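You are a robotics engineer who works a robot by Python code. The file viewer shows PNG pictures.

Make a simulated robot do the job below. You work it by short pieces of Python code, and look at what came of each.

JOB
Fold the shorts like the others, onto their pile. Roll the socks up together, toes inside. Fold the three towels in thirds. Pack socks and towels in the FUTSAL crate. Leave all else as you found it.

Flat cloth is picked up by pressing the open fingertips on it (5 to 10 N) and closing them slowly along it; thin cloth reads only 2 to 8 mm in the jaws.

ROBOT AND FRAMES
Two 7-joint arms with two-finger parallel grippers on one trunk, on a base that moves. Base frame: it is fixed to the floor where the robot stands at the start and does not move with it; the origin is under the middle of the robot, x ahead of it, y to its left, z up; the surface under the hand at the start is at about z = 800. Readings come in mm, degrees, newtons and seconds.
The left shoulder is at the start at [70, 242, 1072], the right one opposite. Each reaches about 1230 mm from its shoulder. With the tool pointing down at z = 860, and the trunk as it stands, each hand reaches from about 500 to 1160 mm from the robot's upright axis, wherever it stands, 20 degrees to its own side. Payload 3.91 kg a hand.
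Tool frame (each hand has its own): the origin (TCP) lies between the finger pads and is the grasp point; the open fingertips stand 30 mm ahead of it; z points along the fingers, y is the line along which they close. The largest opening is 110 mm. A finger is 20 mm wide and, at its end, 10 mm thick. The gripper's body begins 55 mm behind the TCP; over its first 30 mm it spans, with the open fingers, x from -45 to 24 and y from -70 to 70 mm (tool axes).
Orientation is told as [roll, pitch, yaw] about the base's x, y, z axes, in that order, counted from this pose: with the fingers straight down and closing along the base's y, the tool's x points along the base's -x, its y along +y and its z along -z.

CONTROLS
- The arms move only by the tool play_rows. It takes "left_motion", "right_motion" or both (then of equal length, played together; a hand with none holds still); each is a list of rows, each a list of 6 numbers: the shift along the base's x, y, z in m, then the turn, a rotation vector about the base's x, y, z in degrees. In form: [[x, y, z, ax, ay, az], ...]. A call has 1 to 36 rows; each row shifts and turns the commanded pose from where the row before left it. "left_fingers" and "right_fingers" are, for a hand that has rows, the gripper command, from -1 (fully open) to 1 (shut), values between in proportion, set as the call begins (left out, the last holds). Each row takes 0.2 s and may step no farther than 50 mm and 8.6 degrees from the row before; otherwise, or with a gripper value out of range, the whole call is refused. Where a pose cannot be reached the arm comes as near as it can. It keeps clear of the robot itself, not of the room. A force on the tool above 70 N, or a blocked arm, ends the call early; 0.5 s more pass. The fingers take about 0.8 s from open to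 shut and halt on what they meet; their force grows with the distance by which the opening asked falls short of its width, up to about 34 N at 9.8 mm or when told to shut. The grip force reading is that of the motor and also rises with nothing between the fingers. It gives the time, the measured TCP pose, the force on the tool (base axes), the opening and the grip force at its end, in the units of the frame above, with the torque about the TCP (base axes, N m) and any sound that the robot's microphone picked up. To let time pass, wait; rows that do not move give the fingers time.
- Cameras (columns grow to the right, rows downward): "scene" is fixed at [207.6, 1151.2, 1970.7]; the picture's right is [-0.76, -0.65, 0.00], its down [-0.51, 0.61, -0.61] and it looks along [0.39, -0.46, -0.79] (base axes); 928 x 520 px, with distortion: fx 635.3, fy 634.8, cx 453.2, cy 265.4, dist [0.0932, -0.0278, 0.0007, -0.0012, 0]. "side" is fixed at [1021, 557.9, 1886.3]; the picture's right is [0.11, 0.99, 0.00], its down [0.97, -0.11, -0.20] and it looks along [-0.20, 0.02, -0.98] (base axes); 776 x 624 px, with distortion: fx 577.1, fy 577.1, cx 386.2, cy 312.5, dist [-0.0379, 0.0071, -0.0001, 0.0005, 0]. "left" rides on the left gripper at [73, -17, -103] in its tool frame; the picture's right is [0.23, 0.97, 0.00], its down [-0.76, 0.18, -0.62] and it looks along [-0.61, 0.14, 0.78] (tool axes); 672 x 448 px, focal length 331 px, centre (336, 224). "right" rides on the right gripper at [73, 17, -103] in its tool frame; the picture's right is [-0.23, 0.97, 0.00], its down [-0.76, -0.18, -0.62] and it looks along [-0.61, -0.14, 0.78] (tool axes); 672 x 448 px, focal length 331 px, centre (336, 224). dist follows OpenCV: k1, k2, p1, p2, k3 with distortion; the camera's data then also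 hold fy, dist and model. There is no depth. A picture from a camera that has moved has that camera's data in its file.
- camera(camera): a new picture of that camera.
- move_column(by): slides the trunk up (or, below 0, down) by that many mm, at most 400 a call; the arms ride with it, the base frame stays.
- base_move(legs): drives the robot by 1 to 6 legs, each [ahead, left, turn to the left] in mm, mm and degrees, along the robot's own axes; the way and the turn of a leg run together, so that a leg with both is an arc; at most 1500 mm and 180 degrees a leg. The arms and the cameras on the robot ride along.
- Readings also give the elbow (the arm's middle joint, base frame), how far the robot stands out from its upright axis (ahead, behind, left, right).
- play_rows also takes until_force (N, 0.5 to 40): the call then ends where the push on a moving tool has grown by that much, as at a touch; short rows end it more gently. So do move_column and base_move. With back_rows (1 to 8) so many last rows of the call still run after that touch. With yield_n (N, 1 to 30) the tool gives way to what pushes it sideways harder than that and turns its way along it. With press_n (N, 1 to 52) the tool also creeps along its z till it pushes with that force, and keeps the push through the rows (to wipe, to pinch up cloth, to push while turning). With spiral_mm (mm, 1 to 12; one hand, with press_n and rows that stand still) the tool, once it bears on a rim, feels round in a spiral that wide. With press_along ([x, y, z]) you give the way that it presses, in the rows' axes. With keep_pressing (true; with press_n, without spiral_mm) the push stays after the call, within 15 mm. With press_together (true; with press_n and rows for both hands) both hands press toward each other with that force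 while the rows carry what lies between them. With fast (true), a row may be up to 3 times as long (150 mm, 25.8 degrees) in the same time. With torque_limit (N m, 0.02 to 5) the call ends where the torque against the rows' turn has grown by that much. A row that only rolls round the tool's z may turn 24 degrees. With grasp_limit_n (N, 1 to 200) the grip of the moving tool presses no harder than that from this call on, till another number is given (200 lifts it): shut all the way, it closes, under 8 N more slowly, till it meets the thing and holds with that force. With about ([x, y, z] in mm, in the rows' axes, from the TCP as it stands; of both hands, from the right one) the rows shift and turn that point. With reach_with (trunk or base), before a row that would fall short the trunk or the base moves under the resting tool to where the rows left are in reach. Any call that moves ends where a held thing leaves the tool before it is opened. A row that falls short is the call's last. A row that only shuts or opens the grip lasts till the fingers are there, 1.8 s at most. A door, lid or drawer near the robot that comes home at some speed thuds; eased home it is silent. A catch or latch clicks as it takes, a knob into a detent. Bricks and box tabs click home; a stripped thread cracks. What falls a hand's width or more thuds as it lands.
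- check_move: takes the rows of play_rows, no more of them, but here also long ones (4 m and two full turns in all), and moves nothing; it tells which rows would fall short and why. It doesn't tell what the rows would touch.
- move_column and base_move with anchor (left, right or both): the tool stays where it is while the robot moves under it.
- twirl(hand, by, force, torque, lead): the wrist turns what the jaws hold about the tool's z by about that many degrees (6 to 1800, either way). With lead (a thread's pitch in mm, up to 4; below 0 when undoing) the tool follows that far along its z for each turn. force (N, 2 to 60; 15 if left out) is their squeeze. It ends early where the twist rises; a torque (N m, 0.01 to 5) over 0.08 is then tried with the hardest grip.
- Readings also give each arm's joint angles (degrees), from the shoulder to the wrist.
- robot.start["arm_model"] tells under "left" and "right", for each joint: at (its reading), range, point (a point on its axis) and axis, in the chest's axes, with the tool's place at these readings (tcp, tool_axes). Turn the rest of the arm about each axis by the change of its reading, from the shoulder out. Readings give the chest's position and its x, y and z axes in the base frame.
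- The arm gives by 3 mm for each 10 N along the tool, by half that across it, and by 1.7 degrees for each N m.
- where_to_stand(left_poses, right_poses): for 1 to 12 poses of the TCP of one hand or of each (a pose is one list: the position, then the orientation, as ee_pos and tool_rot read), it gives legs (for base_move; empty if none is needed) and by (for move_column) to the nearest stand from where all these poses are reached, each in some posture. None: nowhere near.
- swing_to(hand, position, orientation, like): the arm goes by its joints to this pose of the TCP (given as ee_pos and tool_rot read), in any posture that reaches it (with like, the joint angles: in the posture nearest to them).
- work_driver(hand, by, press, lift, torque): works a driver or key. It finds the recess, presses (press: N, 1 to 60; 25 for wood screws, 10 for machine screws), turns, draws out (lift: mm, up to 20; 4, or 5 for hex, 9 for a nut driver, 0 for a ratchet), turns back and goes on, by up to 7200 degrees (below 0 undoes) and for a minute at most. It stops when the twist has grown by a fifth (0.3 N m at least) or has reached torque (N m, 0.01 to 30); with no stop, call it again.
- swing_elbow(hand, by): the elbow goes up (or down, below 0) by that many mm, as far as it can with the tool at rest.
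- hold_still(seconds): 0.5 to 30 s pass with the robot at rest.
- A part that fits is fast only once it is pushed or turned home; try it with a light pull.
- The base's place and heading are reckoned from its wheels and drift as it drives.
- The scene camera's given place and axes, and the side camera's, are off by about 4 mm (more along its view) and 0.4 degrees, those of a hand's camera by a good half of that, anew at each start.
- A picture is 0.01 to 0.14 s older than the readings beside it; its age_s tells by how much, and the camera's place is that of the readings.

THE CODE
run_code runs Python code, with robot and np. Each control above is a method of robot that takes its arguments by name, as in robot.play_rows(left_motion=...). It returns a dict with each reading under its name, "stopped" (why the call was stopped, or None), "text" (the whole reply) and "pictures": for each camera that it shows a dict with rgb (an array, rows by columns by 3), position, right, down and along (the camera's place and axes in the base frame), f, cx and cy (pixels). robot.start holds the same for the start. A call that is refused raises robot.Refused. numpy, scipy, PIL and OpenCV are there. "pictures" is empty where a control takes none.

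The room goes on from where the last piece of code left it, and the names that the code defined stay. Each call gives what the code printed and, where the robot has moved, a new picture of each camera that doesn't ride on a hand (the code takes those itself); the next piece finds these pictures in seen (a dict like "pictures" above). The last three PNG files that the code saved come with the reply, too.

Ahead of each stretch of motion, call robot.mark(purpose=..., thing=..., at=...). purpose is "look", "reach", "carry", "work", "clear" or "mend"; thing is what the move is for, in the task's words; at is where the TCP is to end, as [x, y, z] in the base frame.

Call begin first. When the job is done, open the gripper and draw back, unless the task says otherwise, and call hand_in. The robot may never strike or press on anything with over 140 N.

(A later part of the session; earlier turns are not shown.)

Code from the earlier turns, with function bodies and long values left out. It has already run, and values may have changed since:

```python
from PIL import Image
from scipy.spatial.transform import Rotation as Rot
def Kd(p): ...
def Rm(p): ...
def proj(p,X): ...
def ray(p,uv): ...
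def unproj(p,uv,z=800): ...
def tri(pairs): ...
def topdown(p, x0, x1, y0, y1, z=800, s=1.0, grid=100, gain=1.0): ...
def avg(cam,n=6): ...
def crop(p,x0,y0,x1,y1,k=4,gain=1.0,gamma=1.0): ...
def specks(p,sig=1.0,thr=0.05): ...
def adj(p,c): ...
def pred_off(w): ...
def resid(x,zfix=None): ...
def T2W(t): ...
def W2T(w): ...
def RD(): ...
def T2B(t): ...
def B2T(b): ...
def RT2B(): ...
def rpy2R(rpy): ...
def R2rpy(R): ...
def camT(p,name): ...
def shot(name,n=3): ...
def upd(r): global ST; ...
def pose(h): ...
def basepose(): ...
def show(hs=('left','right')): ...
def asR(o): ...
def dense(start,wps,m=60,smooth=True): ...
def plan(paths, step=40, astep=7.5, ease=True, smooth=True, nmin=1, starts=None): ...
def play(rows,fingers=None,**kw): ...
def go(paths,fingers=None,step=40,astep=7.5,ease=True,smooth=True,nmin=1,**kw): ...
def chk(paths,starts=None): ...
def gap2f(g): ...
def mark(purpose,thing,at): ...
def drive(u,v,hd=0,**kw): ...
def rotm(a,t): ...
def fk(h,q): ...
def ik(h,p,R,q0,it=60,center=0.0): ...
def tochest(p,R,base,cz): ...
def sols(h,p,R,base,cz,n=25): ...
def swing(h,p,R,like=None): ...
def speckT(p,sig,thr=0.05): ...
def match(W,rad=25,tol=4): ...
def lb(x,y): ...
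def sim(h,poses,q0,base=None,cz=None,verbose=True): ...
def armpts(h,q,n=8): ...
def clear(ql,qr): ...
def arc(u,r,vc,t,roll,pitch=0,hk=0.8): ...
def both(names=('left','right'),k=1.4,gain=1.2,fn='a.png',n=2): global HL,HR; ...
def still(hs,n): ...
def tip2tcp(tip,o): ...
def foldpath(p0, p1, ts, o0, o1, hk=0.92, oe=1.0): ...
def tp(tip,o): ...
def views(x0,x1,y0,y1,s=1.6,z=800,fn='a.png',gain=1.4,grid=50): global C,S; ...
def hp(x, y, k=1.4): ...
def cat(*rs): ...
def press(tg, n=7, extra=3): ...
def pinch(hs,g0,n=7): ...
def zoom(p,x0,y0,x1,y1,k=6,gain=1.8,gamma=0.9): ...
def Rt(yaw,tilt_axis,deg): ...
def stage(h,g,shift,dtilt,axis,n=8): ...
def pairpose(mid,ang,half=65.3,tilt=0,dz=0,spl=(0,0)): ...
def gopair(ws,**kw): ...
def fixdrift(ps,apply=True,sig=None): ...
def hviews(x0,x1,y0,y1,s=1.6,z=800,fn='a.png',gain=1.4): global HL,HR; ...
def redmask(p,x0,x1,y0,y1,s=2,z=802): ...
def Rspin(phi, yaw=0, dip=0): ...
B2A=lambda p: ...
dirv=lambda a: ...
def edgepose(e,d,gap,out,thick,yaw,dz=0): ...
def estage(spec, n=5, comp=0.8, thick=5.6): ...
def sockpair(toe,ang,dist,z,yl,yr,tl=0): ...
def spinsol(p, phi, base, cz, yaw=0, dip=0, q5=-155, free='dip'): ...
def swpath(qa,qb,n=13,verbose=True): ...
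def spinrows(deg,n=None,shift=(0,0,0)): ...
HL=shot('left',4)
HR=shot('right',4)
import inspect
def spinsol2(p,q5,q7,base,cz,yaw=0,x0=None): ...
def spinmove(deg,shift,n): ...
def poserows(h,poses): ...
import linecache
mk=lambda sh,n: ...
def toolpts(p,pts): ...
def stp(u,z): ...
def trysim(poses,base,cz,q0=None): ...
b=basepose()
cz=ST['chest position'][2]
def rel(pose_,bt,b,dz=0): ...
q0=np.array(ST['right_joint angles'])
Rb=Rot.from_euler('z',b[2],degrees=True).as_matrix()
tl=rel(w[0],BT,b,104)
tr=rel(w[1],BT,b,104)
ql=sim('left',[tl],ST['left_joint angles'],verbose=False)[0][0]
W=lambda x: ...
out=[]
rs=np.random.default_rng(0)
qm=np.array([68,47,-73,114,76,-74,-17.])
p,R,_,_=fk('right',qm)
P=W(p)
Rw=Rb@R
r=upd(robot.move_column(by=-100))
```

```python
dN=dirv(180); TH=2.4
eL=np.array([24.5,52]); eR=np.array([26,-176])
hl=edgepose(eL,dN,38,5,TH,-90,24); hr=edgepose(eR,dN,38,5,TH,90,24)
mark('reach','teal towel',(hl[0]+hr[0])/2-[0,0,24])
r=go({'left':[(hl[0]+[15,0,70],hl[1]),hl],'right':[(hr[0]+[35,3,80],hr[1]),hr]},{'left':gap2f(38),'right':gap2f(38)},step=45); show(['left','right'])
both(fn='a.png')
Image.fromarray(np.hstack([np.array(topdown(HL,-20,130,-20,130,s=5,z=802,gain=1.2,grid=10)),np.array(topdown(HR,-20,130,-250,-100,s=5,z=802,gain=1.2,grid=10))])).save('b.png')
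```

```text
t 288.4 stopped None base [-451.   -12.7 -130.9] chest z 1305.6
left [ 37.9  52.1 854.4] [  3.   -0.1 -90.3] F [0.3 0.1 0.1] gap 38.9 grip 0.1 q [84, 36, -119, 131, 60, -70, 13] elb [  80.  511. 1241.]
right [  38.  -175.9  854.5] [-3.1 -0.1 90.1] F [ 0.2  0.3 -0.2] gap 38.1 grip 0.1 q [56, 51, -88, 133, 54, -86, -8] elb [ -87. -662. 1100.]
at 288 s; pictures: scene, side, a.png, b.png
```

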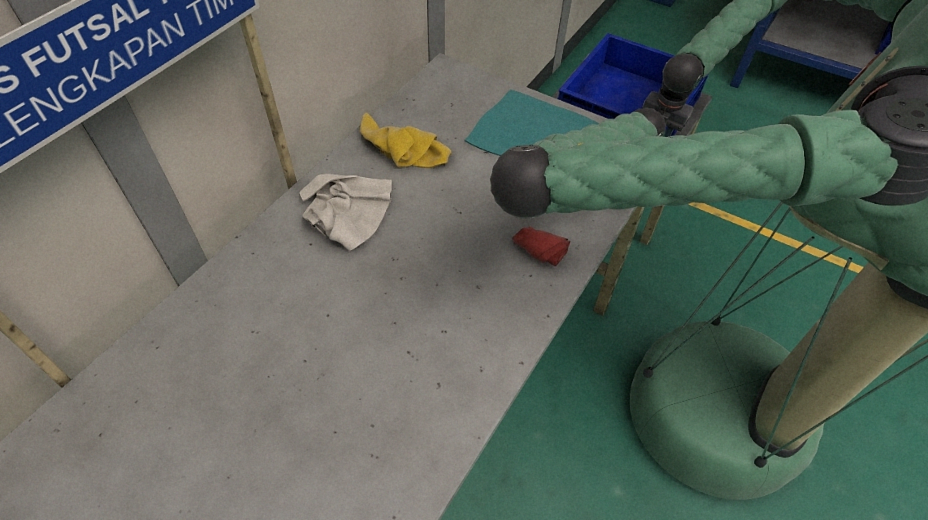

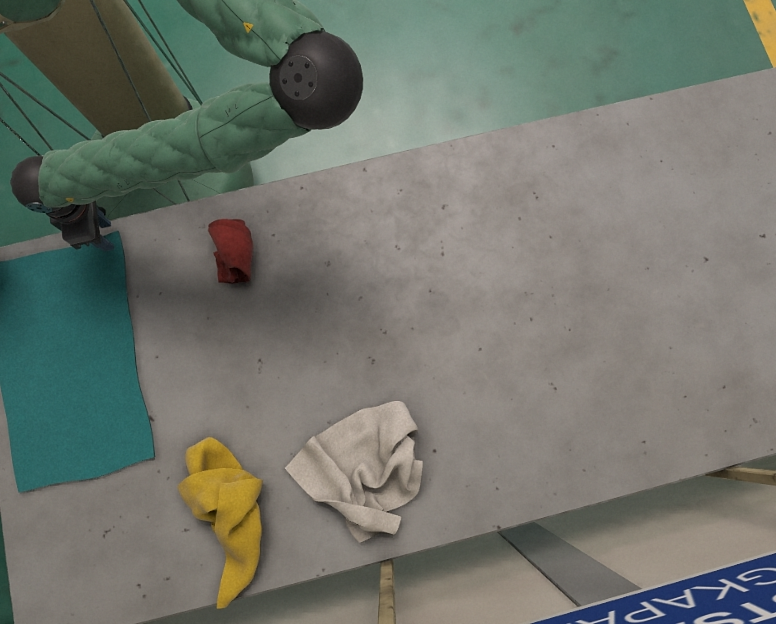

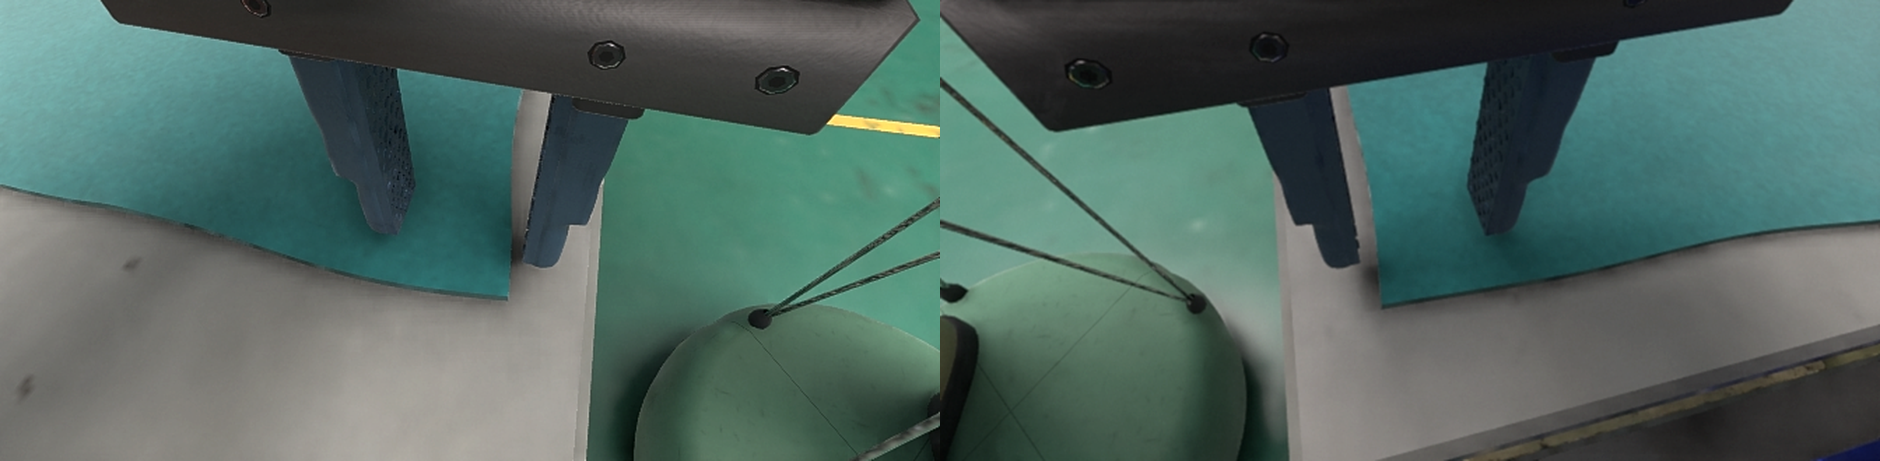

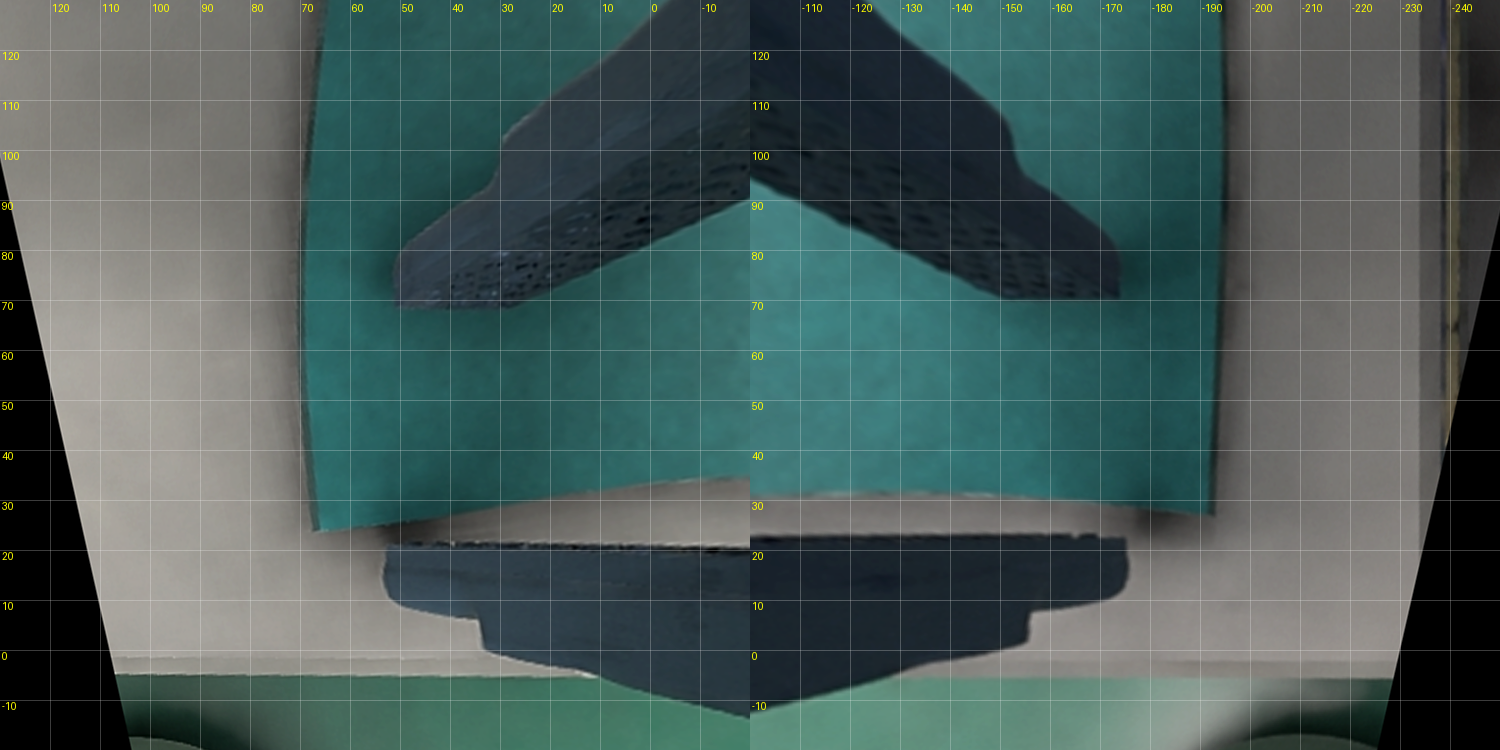

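```python
import types
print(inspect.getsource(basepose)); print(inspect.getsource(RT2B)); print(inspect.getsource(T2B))
used={}
def names(co):
    s=set(co.co_names)
    for c in co.co_consts:
        if isinstance(c,types.CodeType): s|=names(c)
    return s
for k,f in list(globals().items()):
    if isinstance(f,types.FunctionType) and f.__code__.co_filename.startswith('code'):
        for n_ in names(f.__code__):
            if n_ in globals() and not isinstance(globals()[n_],(types.FunctionType,types.ModuleType,type)): used.setdefault(n_,[]).append(k)
for k,v in used.items(): print(k,v[:6])
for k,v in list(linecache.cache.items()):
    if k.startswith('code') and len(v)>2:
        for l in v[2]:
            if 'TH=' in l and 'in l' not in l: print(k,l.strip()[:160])
```

```text
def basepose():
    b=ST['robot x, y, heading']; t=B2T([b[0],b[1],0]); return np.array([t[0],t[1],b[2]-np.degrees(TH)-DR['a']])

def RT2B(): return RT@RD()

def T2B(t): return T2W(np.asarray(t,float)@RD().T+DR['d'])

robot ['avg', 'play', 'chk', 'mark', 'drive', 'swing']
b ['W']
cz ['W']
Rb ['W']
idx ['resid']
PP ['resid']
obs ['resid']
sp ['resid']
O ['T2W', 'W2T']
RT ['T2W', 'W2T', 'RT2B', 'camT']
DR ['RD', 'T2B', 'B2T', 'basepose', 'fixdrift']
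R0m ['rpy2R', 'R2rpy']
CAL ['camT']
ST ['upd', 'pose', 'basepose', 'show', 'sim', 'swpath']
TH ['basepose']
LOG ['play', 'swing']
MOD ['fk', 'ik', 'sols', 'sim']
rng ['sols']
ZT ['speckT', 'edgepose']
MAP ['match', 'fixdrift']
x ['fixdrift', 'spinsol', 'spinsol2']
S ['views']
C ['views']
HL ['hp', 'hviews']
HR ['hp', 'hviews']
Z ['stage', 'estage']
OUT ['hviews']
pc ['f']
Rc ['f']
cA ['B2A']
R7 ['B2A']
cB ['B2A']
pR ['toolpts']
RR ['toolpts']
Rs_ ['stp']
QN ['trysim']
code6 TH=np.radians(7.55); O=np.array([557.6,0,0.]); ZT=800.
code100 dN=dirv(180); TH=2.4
at 288 s; pictures: none, as the robot has not moved
```

```python
TH=np.radians(7.55); TT=2.4
eL=np.array([26,52]); eR=np.array([28.7,-177])
def epinch(spec,gap,out,thick,n=6,pre=True):
    # spec {hand:(e,d,yaw)}
    tg={h:edgepose(e,d,gap,out,thick,yaw,2) for h,(e,d,yaw) in spec.items()}
    r=press(tg,n); show(list(spec))
    r=estage({h:(s[1],gap,gap/2+2) for h,s in spec.items()},n=n,thick=thick)
    r=estage({h:(s[1],gap/2+2,0) for h,s in spec.items()},n=n,thick=thick); show(list(spec))
    return r
mark('reach','teal towel',[40,-62,831])
r=epinch({'left':(eL,dN,-90),'right':(eR,dN,90)},38,5,TT)
both(fn='a.png',gain=1.5)
```

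```text
t 290.0 stopped None base [-451.   -12.7   -0.9] chest z 1305.7
left [ 38.5  51.7 831.7] [  3.4  -0.1 -89.9] F [-0.5  0.3  7.5] gap 37.7 grip 0.0 q [82, 36, -120, 129, 58, -69, 13] elb [  80.  508. 1225.]
right [  41.2 -176.7  831.8] [-3.4 -0.1 90.1] F [-0.2  0.2  6.4] gap 38.1 grip 0.4 q [54, 51, -89, 131, 52, -84, -9] elb [ -90. -659. 1091.]
t 292.3 stopped None base [-451.   -12.7   -0.9] chest z 1305.7
left [ 48.4  51.6 832.7] [  4.2  -0.2 -89.5] F [ 1.1 -1.2  6.4] gap 4.4 grip 22.6 q [82, 36, -120, 128, 57, -69, 13] elb [  79.  509. 1226.]
right [  51.7 -176.6  832.7] [-3.8 -0.1 89.9] F [-0.2  1.3  7.1] gap 4.1 grip 34.0 q [54, 51, -88, 130, 52, -84, -10] elb [ -87. -658. 1092.]
at 292 s; pictures: scene, side, a.png
```

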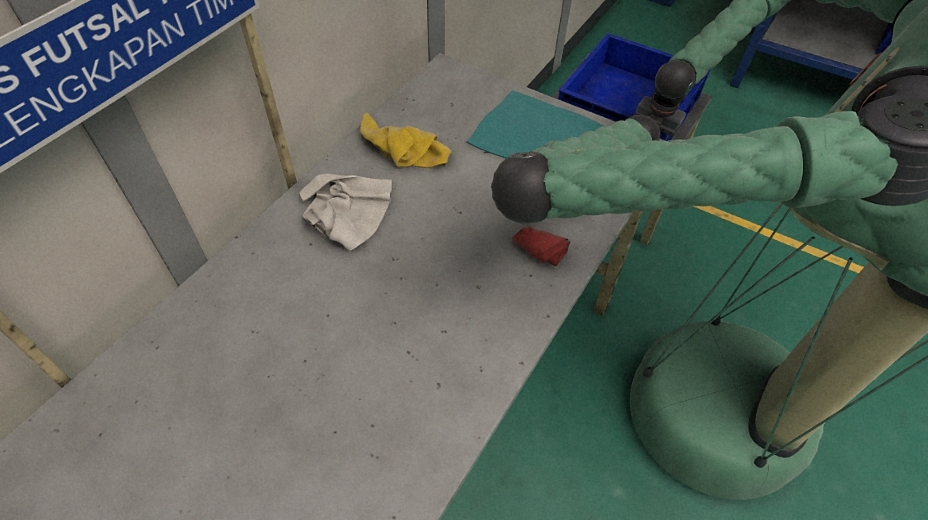

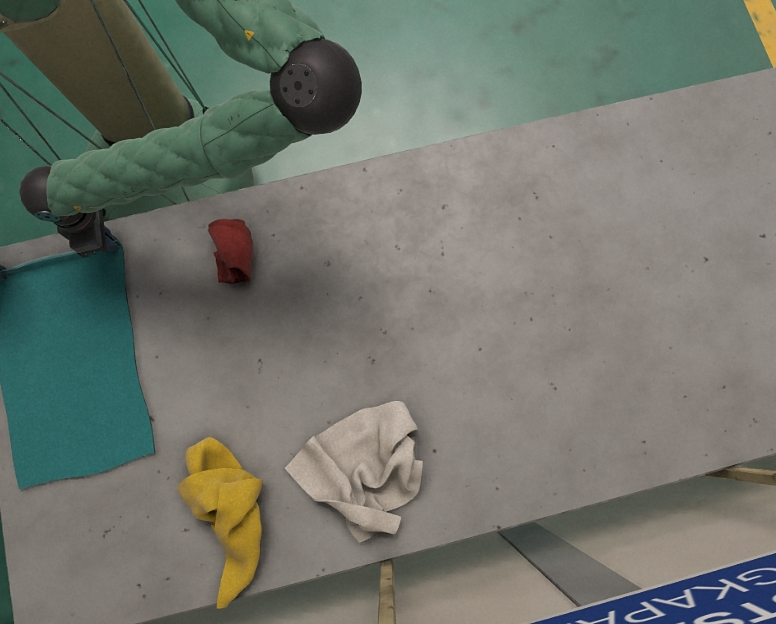

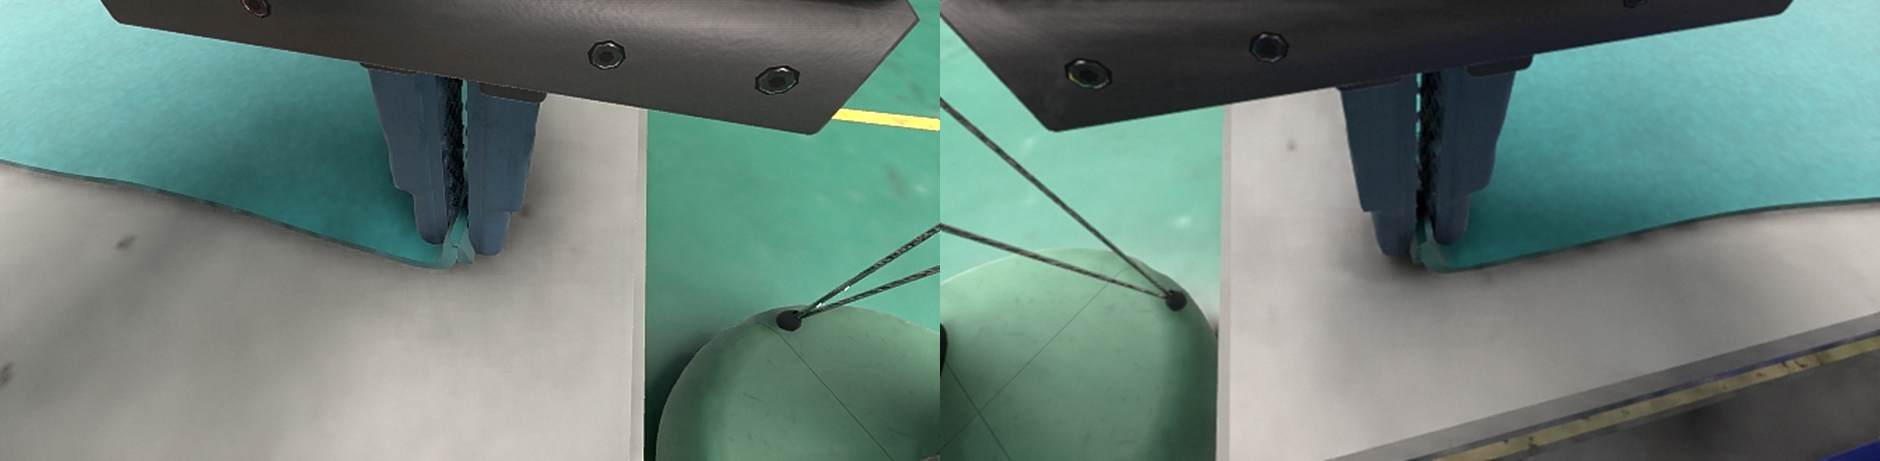

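```python
S=shot('side',3)
topdown(S,0,520,-220,120,s=1.8,z=803,gain=1.5,grid=25).save('a.png')
def two(u,z,tilt,vl,vr,du=0,yl=-90,yr=90):
    Ty=Rot.from_euler('y',tilt,degrees=True).as_matrix()
    return tp([u+du,vl,z],Ty@rpy2R([0,0,yl])),tp([u-du,vr,z],Ty@rpy2R([0,0,yr]))
for h in ('left','right'):
    p,R=pose(h); print((p+R[:,2]*30).round(1))
ws=[two(75,840,2,52,-177.5,-1),two(125,885,10,51.5,-177.5,-1),two(175,897,20,51,-178,-1),two(230,860,33,50,-178.5,-1),two(272,818,42,49,-179,-1)]
chk({'left':[w[0] for w in ws],'right':[w[1] for w in ws]})
```

```text
[ 50.6  51.6 802.8]
[  53.7 -176.6  802.8]
every row is in reach
at 292 s; pictures: scene, side, a.png
```

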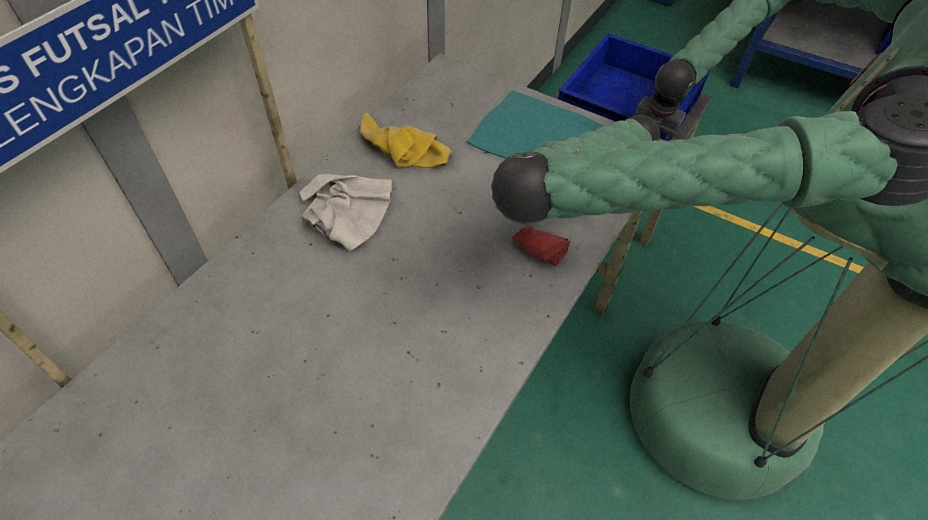

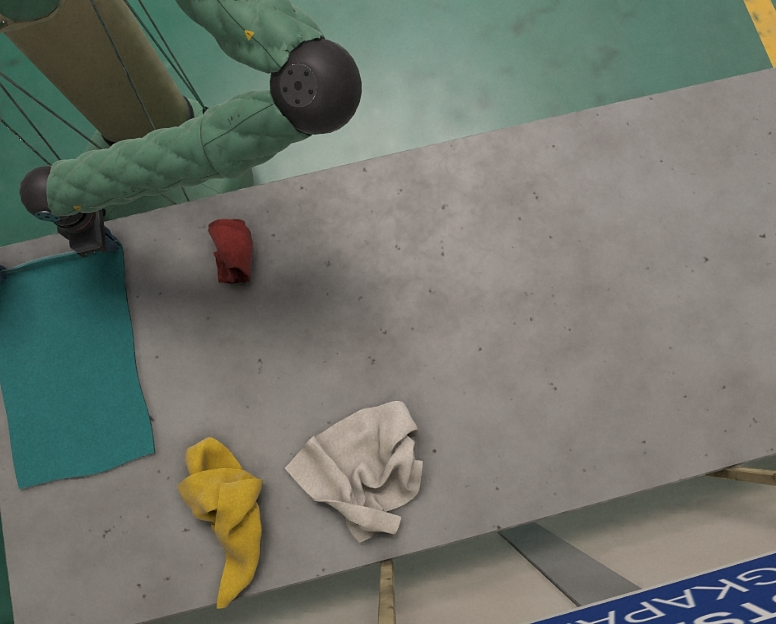

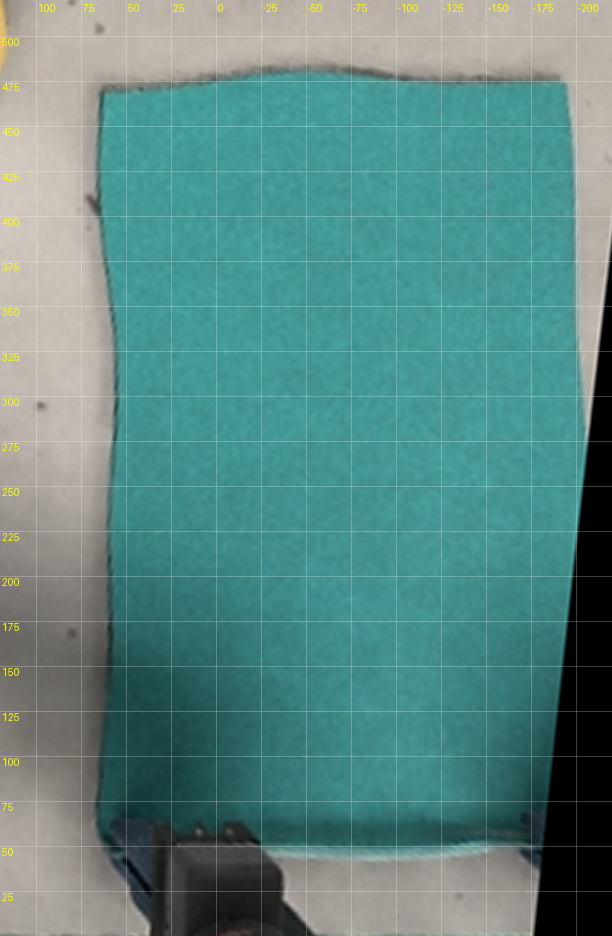

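```python
ws=[two(75,840,2,51.5,-177.5,-1.5),two(125,885,10,50.5,-178.5,-1.5),two(175,897,20,49.5,-179.5,-1.5),two(230,860,33,48,-181,-1.5),two(272,818,42,47,-182,-1.5)]
mark('work','teal towel',(ws[-1][0][0]+ws[-1][1][0])/2)
r=gopair(ws,step=28,astep=6); show(['left','right'])
both(fn='a.png',gain=1.4)
S=shot('side',3)
topdown(S,100,520,-220,120,s=2,z=805,gain=1.5,grid=25).save('b.png')
```

```text
t 296.0 stopped None base [-451.   -12.7   -0.9] chest z 1304.7
left [291.2  47.  838.6] [-42.3  -0.2 -90. ] F [ 0.4 -1.4 -0.4] gap 4.4 grip 21.7 q [80, 24, -109, 76, 119, -91, -41] elb [ 125.  404. 1201.]
right [ 294.2 -182.1  837.4] [41.6  0.  90.2] F [ 0.2  1.1 -0.7] gap 4.1 grip 34.5 q [68, 31, -90, 78, 104, -103, -43] elb [  61. -513. 1129.]
at 296 s; pictures: scene, side, a.png, b.png
```

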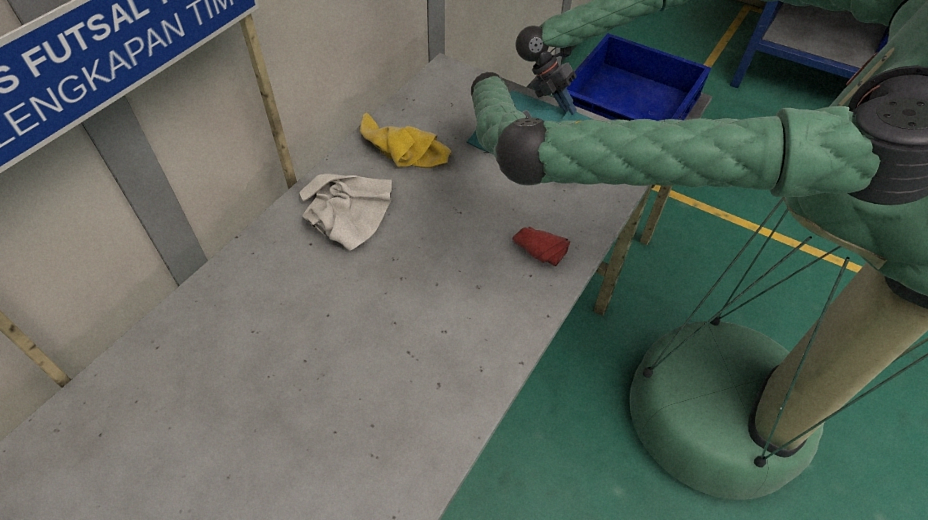

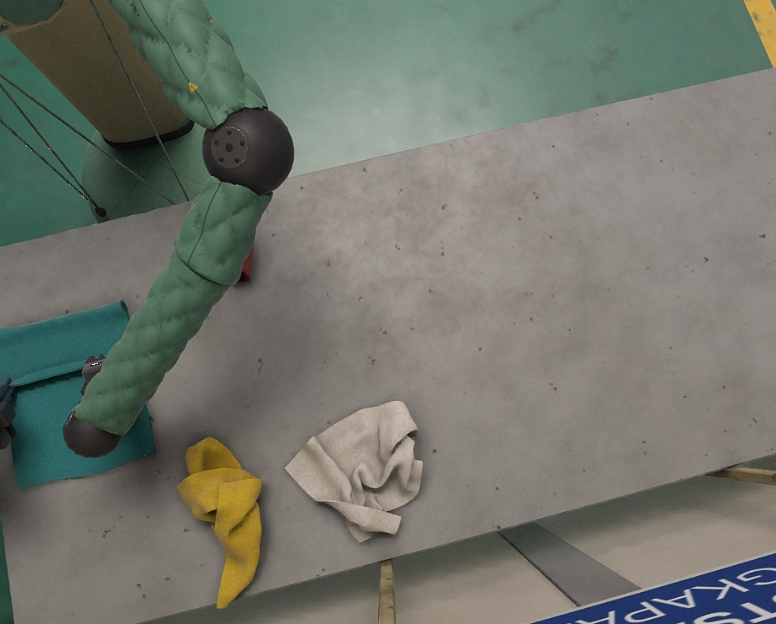

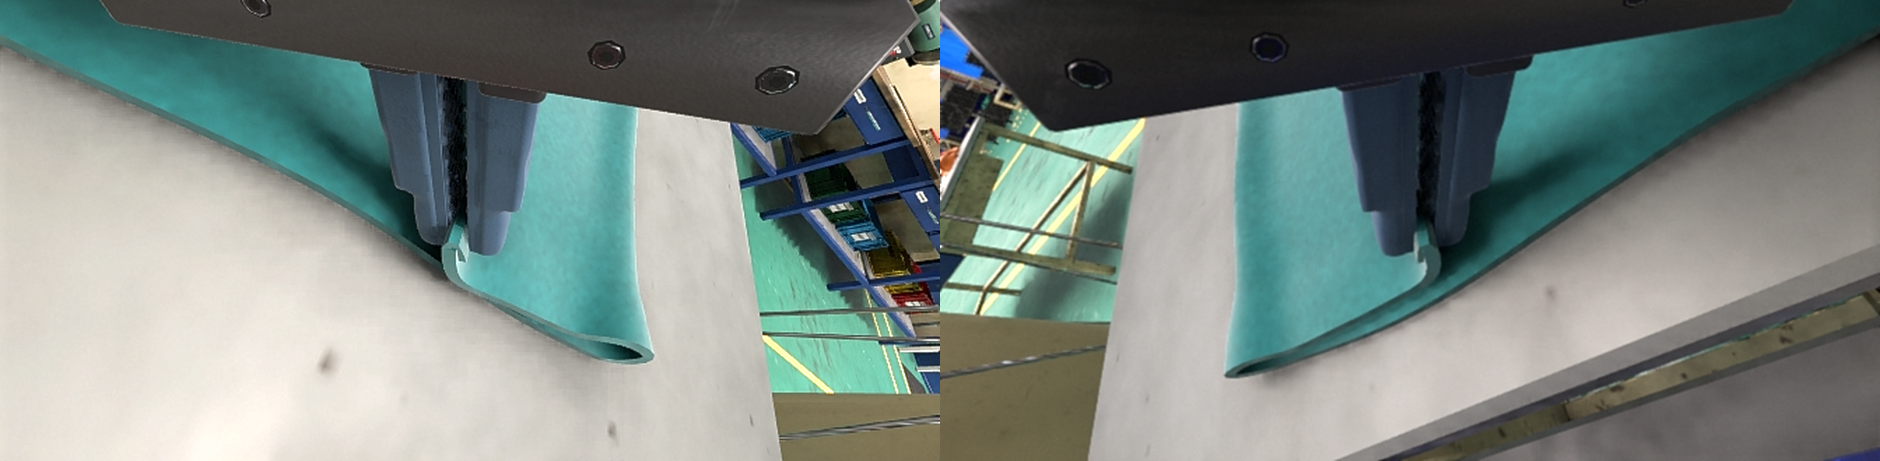

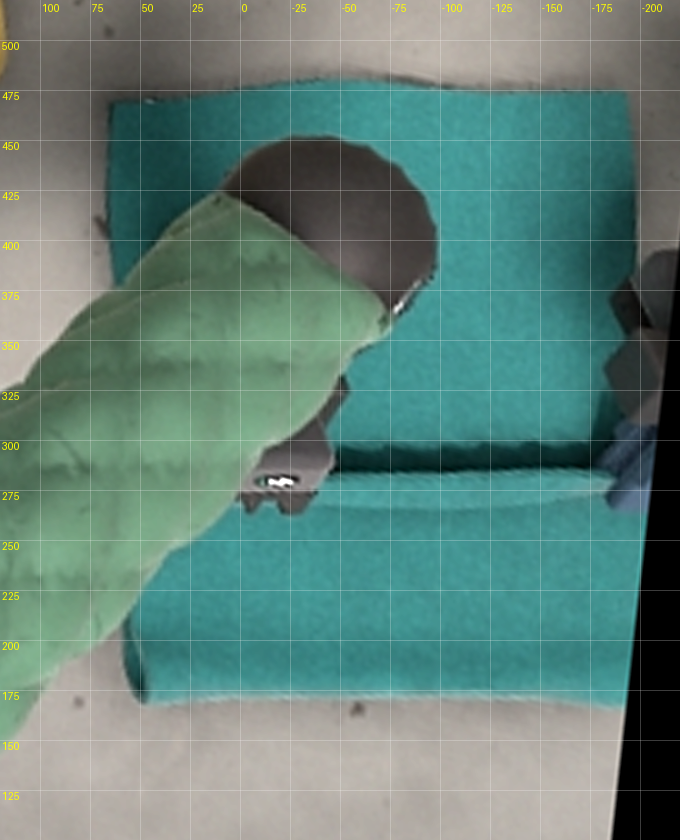

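```python
dF=dirv(0)
eL=np.array([471,47.]); eR=np.array([474,-178.])
hl=edgepose(eL,dF,38,5,TT,-90,24); hr=edgepose(eR,dF,38,5,TT,90,24)
mark('clear','teal towel',[330,-68,875])
ws=[two(277,822,42,47,-182,-1.5),two(290,829,40,47,-182,-1.5),two(320,848,32,47,-181,-1)]
PLs=[two(274,820,42,47,-182,-1.5),two(280,825,42,47,-182,-1.5),two(292,832,39,47,-182,-1.5),two(312,843,33,47,-181.5,-1.5)]
r=play({'left':poserows('left',[w[0] for w in PLs]),'right':poserows('right',[w[1] for w in PLs])},{'left':gap2f(38),'right':gap2f(38)})
both(fn='c.png',gain=1.4)
mark('reach','teal towel',(hl[0]+hr[0])/2-[0,0,24])
m=two(390,852,14,47,-180)
r=go({'left':[m[0],hl],'right':[m[1],hr]},step=40); show(['left','right'])
both(fn='a.png',gain=1.4)
Image.fromarray(np.hstack([np.array(topdown(HL,280,520,-20,130,s=4,z=802,gain=1.2,grid=10)),np.array(topdown(HR,280,520,-250,-100,s=4,z=802,gain=1.2,grid=10))])).save('b.png')
```

```text
t 298.9 stopped None base [-451.   -12.7   -0.9] chest z 1305.5
left [459.4  47.2 855. ] [ -2.9   0.2 -89.9] F [ 0.6 -0.1 -0.1] gap 38.5 grip 0.2 q [85, 22, -111, 72, 94, -69, -39] elb [ 138.  384. 1248.]
right [ 462.7 -178.   854. ] [ 3.3 -0.4 89.9] F [ 0.5 -0.2 -0.7] gap 38.1 grip 0.0 q [73, 28, -89, 72, 80, -80, -46] elb [  84. -491. 1163.]
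at 299 s; pictures: scene, side, c.png, a.png, b.png
```

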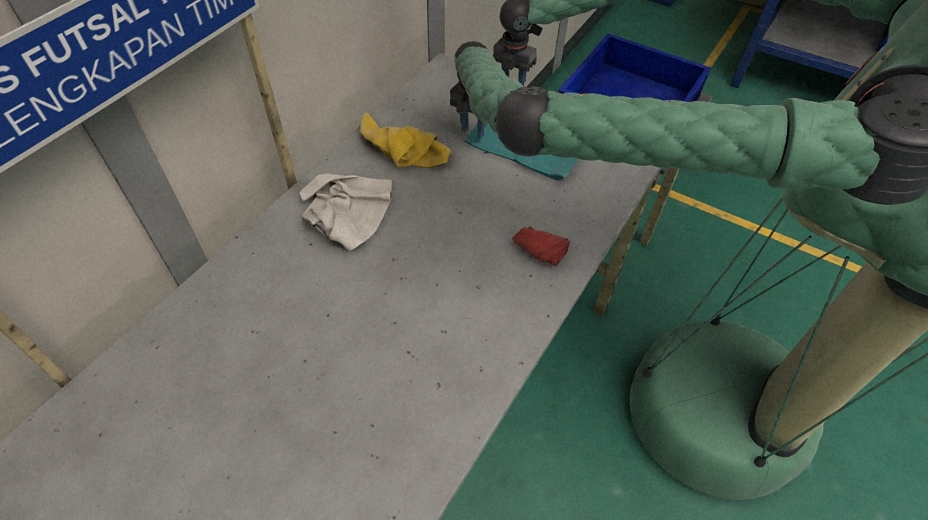

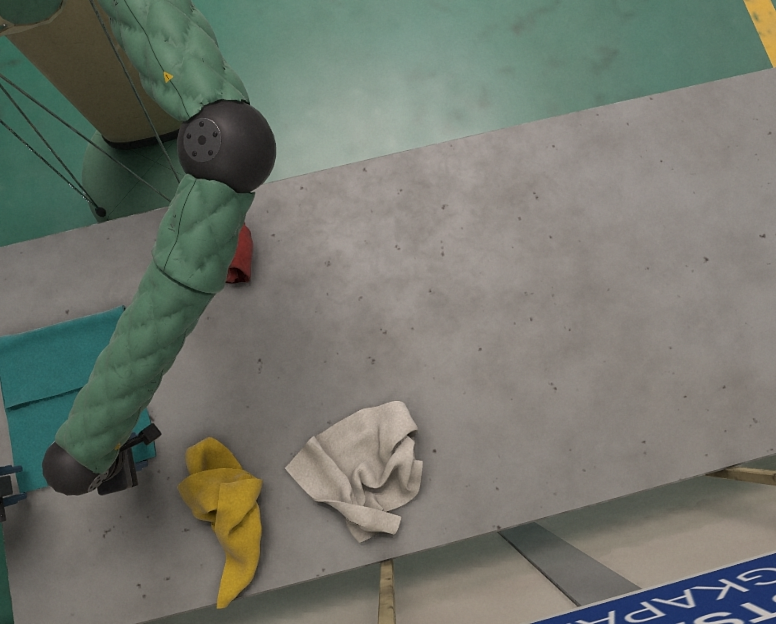

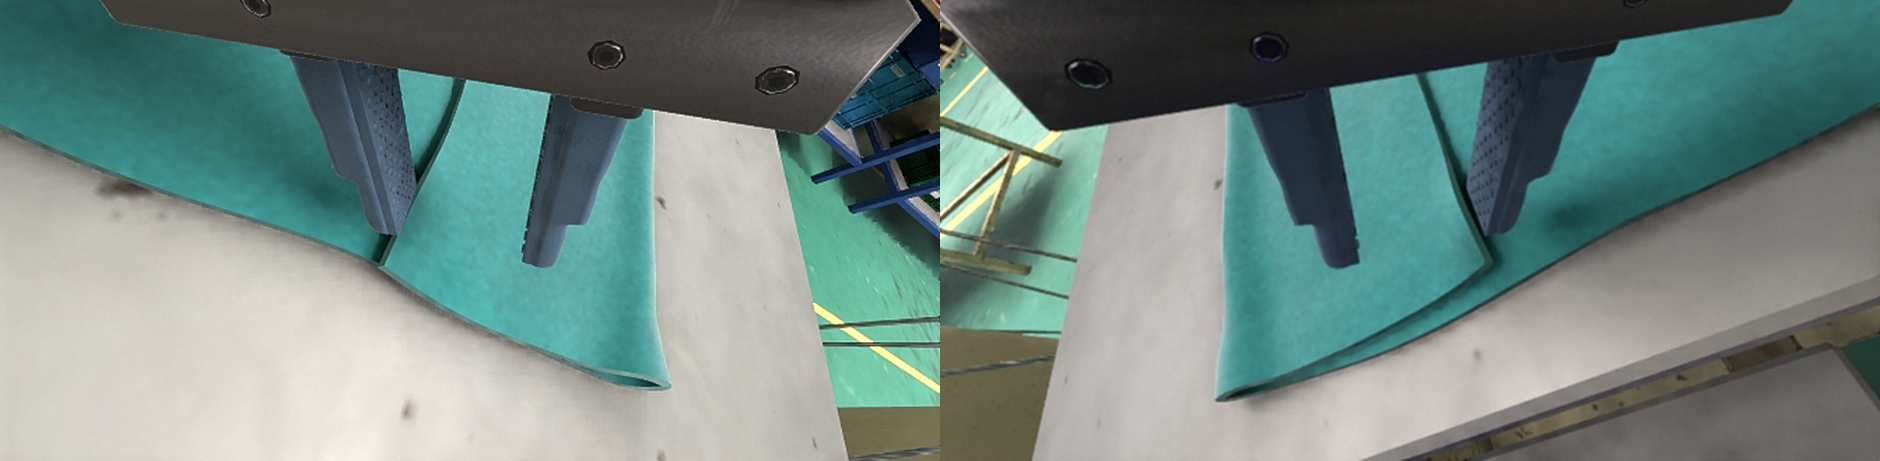

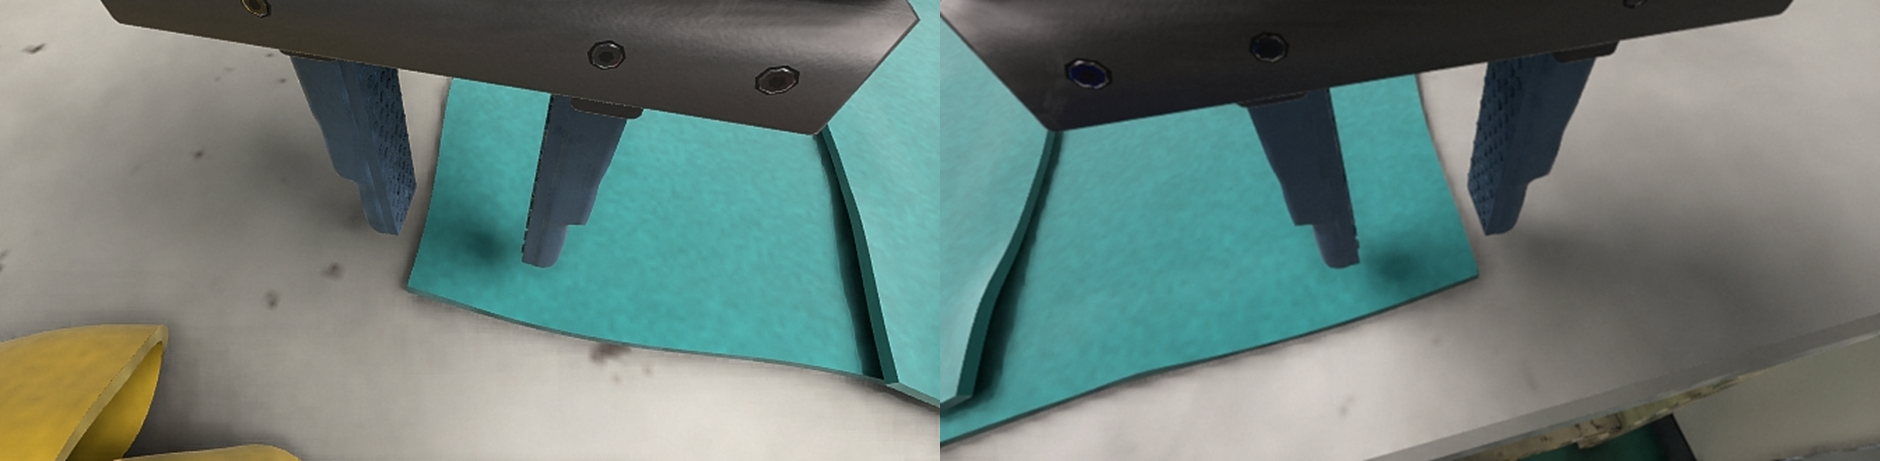

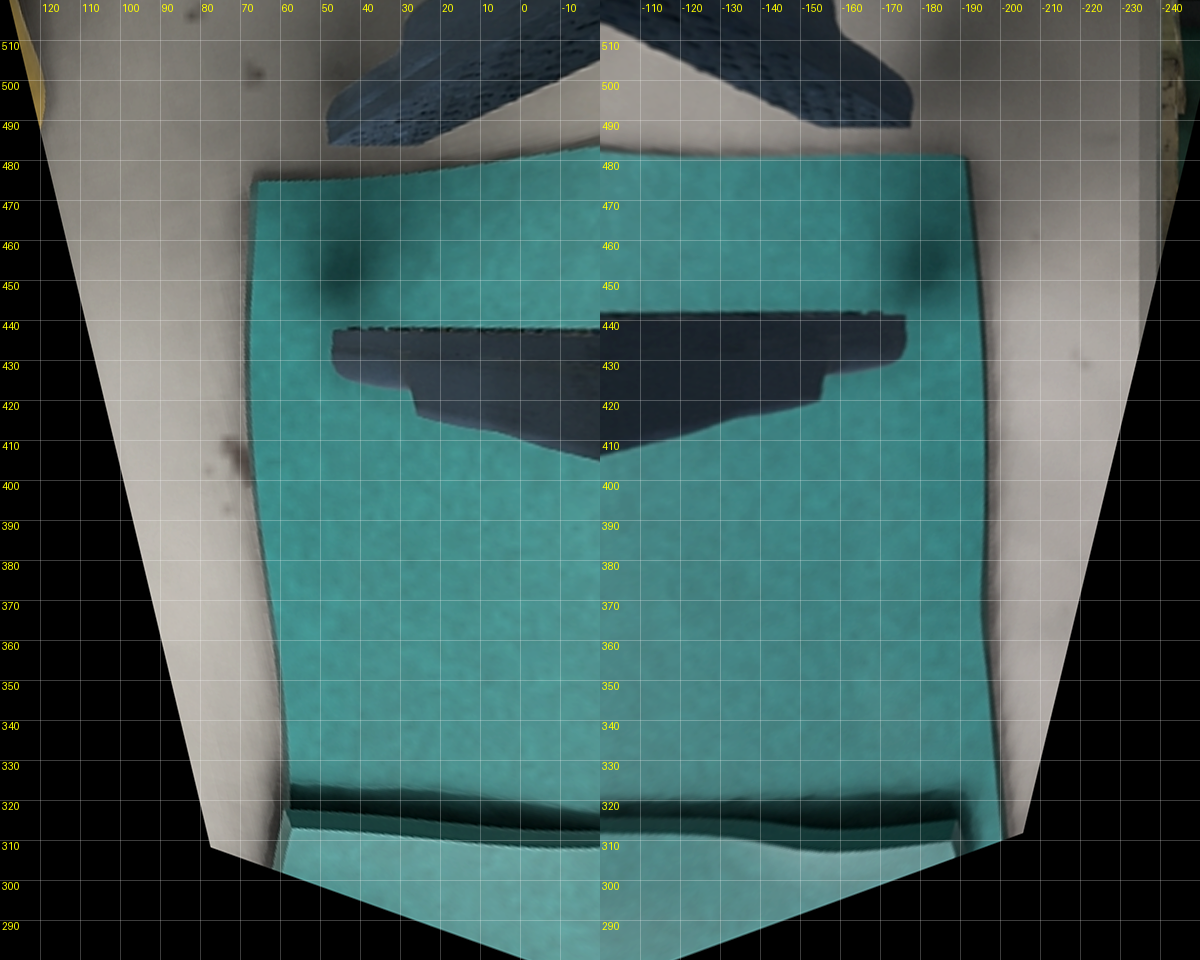

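```python
def epinch(spec,gap,out,thick,n=6,comp=0.95):
    tg={h:edgepose(e,d,gap,out,thick,yaw,2) for h,(e,d,yaw) in spec.items()}
    r=press(tg,n); show(list(spec))
    r=estage({h:(s[1],gap,gap/2+2) for h,s in spec.items()},n=n,thick=thick,comp=comp)
    r=estage({h:(s[1],gap/2+2,0) for h,s in spec.items()},n=n,thick=thick,comp=comp); show(list(spec))
    return r
eL=np.array([475.5,50.]); eR=np.array([481.5,-176.5])
mark('reach','teal towel',[465,-63,831])
r=epinch({'left':(eL,dF,-90),'right':(eR,dF,90)},38,5,2.8)
both(fn='a.png',gain=1.4)
Image.fromarray(np.hstack([np.array(topdown(HL,280,520,-20,130,s=4,z=807,gain=1.2,grid=10)),np.array(topdown(HR,280,520,-250,-100,s=4,z=807,gain=1.2,grid=10))])).save('b.png')
S=shot('side',3)
topdown(S,100,520,-220,120,s=2,z=807,gain=1.5,grid=25).save('c.png')
```

```text
t 300.1 stopped None base [-451.   -12.7   -0.9] chest z 1305.6
left [463.2  49.3 832.1] [ -3.5  -0.2 -89.9] F [-1.9 -1.6 10. ] gap 38.5 grip 0.1 q [83, 21, -110, 68, 94, -68, -41] elb [ 139.  376. 1228.]
right [ 468.6 -176.6  831.9] [ 3.4  0.3 89.9] F [-0.5  0.4  7. ] gap 38.5 grip 0.7 q [72, 27, -89, 69, 79, -80, -48] elb [  87. -476. 1150.]
t 303.0 stopped None base [-451.   -12.7   -0.9] chest z 1305.6
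left [451.6  50.1 833.1] [ -4.5  -0.1 -90. ] F [ 0.2 -1.   9.1] gap 4.4 grip 34.0 q [83, 21, -110, 70, 94, -69, -40] elb [ 136.  384. 1229.]
right [ 457.2 -175.7  833.1] [ 4.3  0.1 89.9] F [-1.2 -0.1  6.4] gap 4.1 grip 33.9 q [72, 28, -89, 71, 79, -80, -47] elb [  84. -483. 1149.]
at 303 s; pictures: scene, side, a.png, b.png, c.png
```

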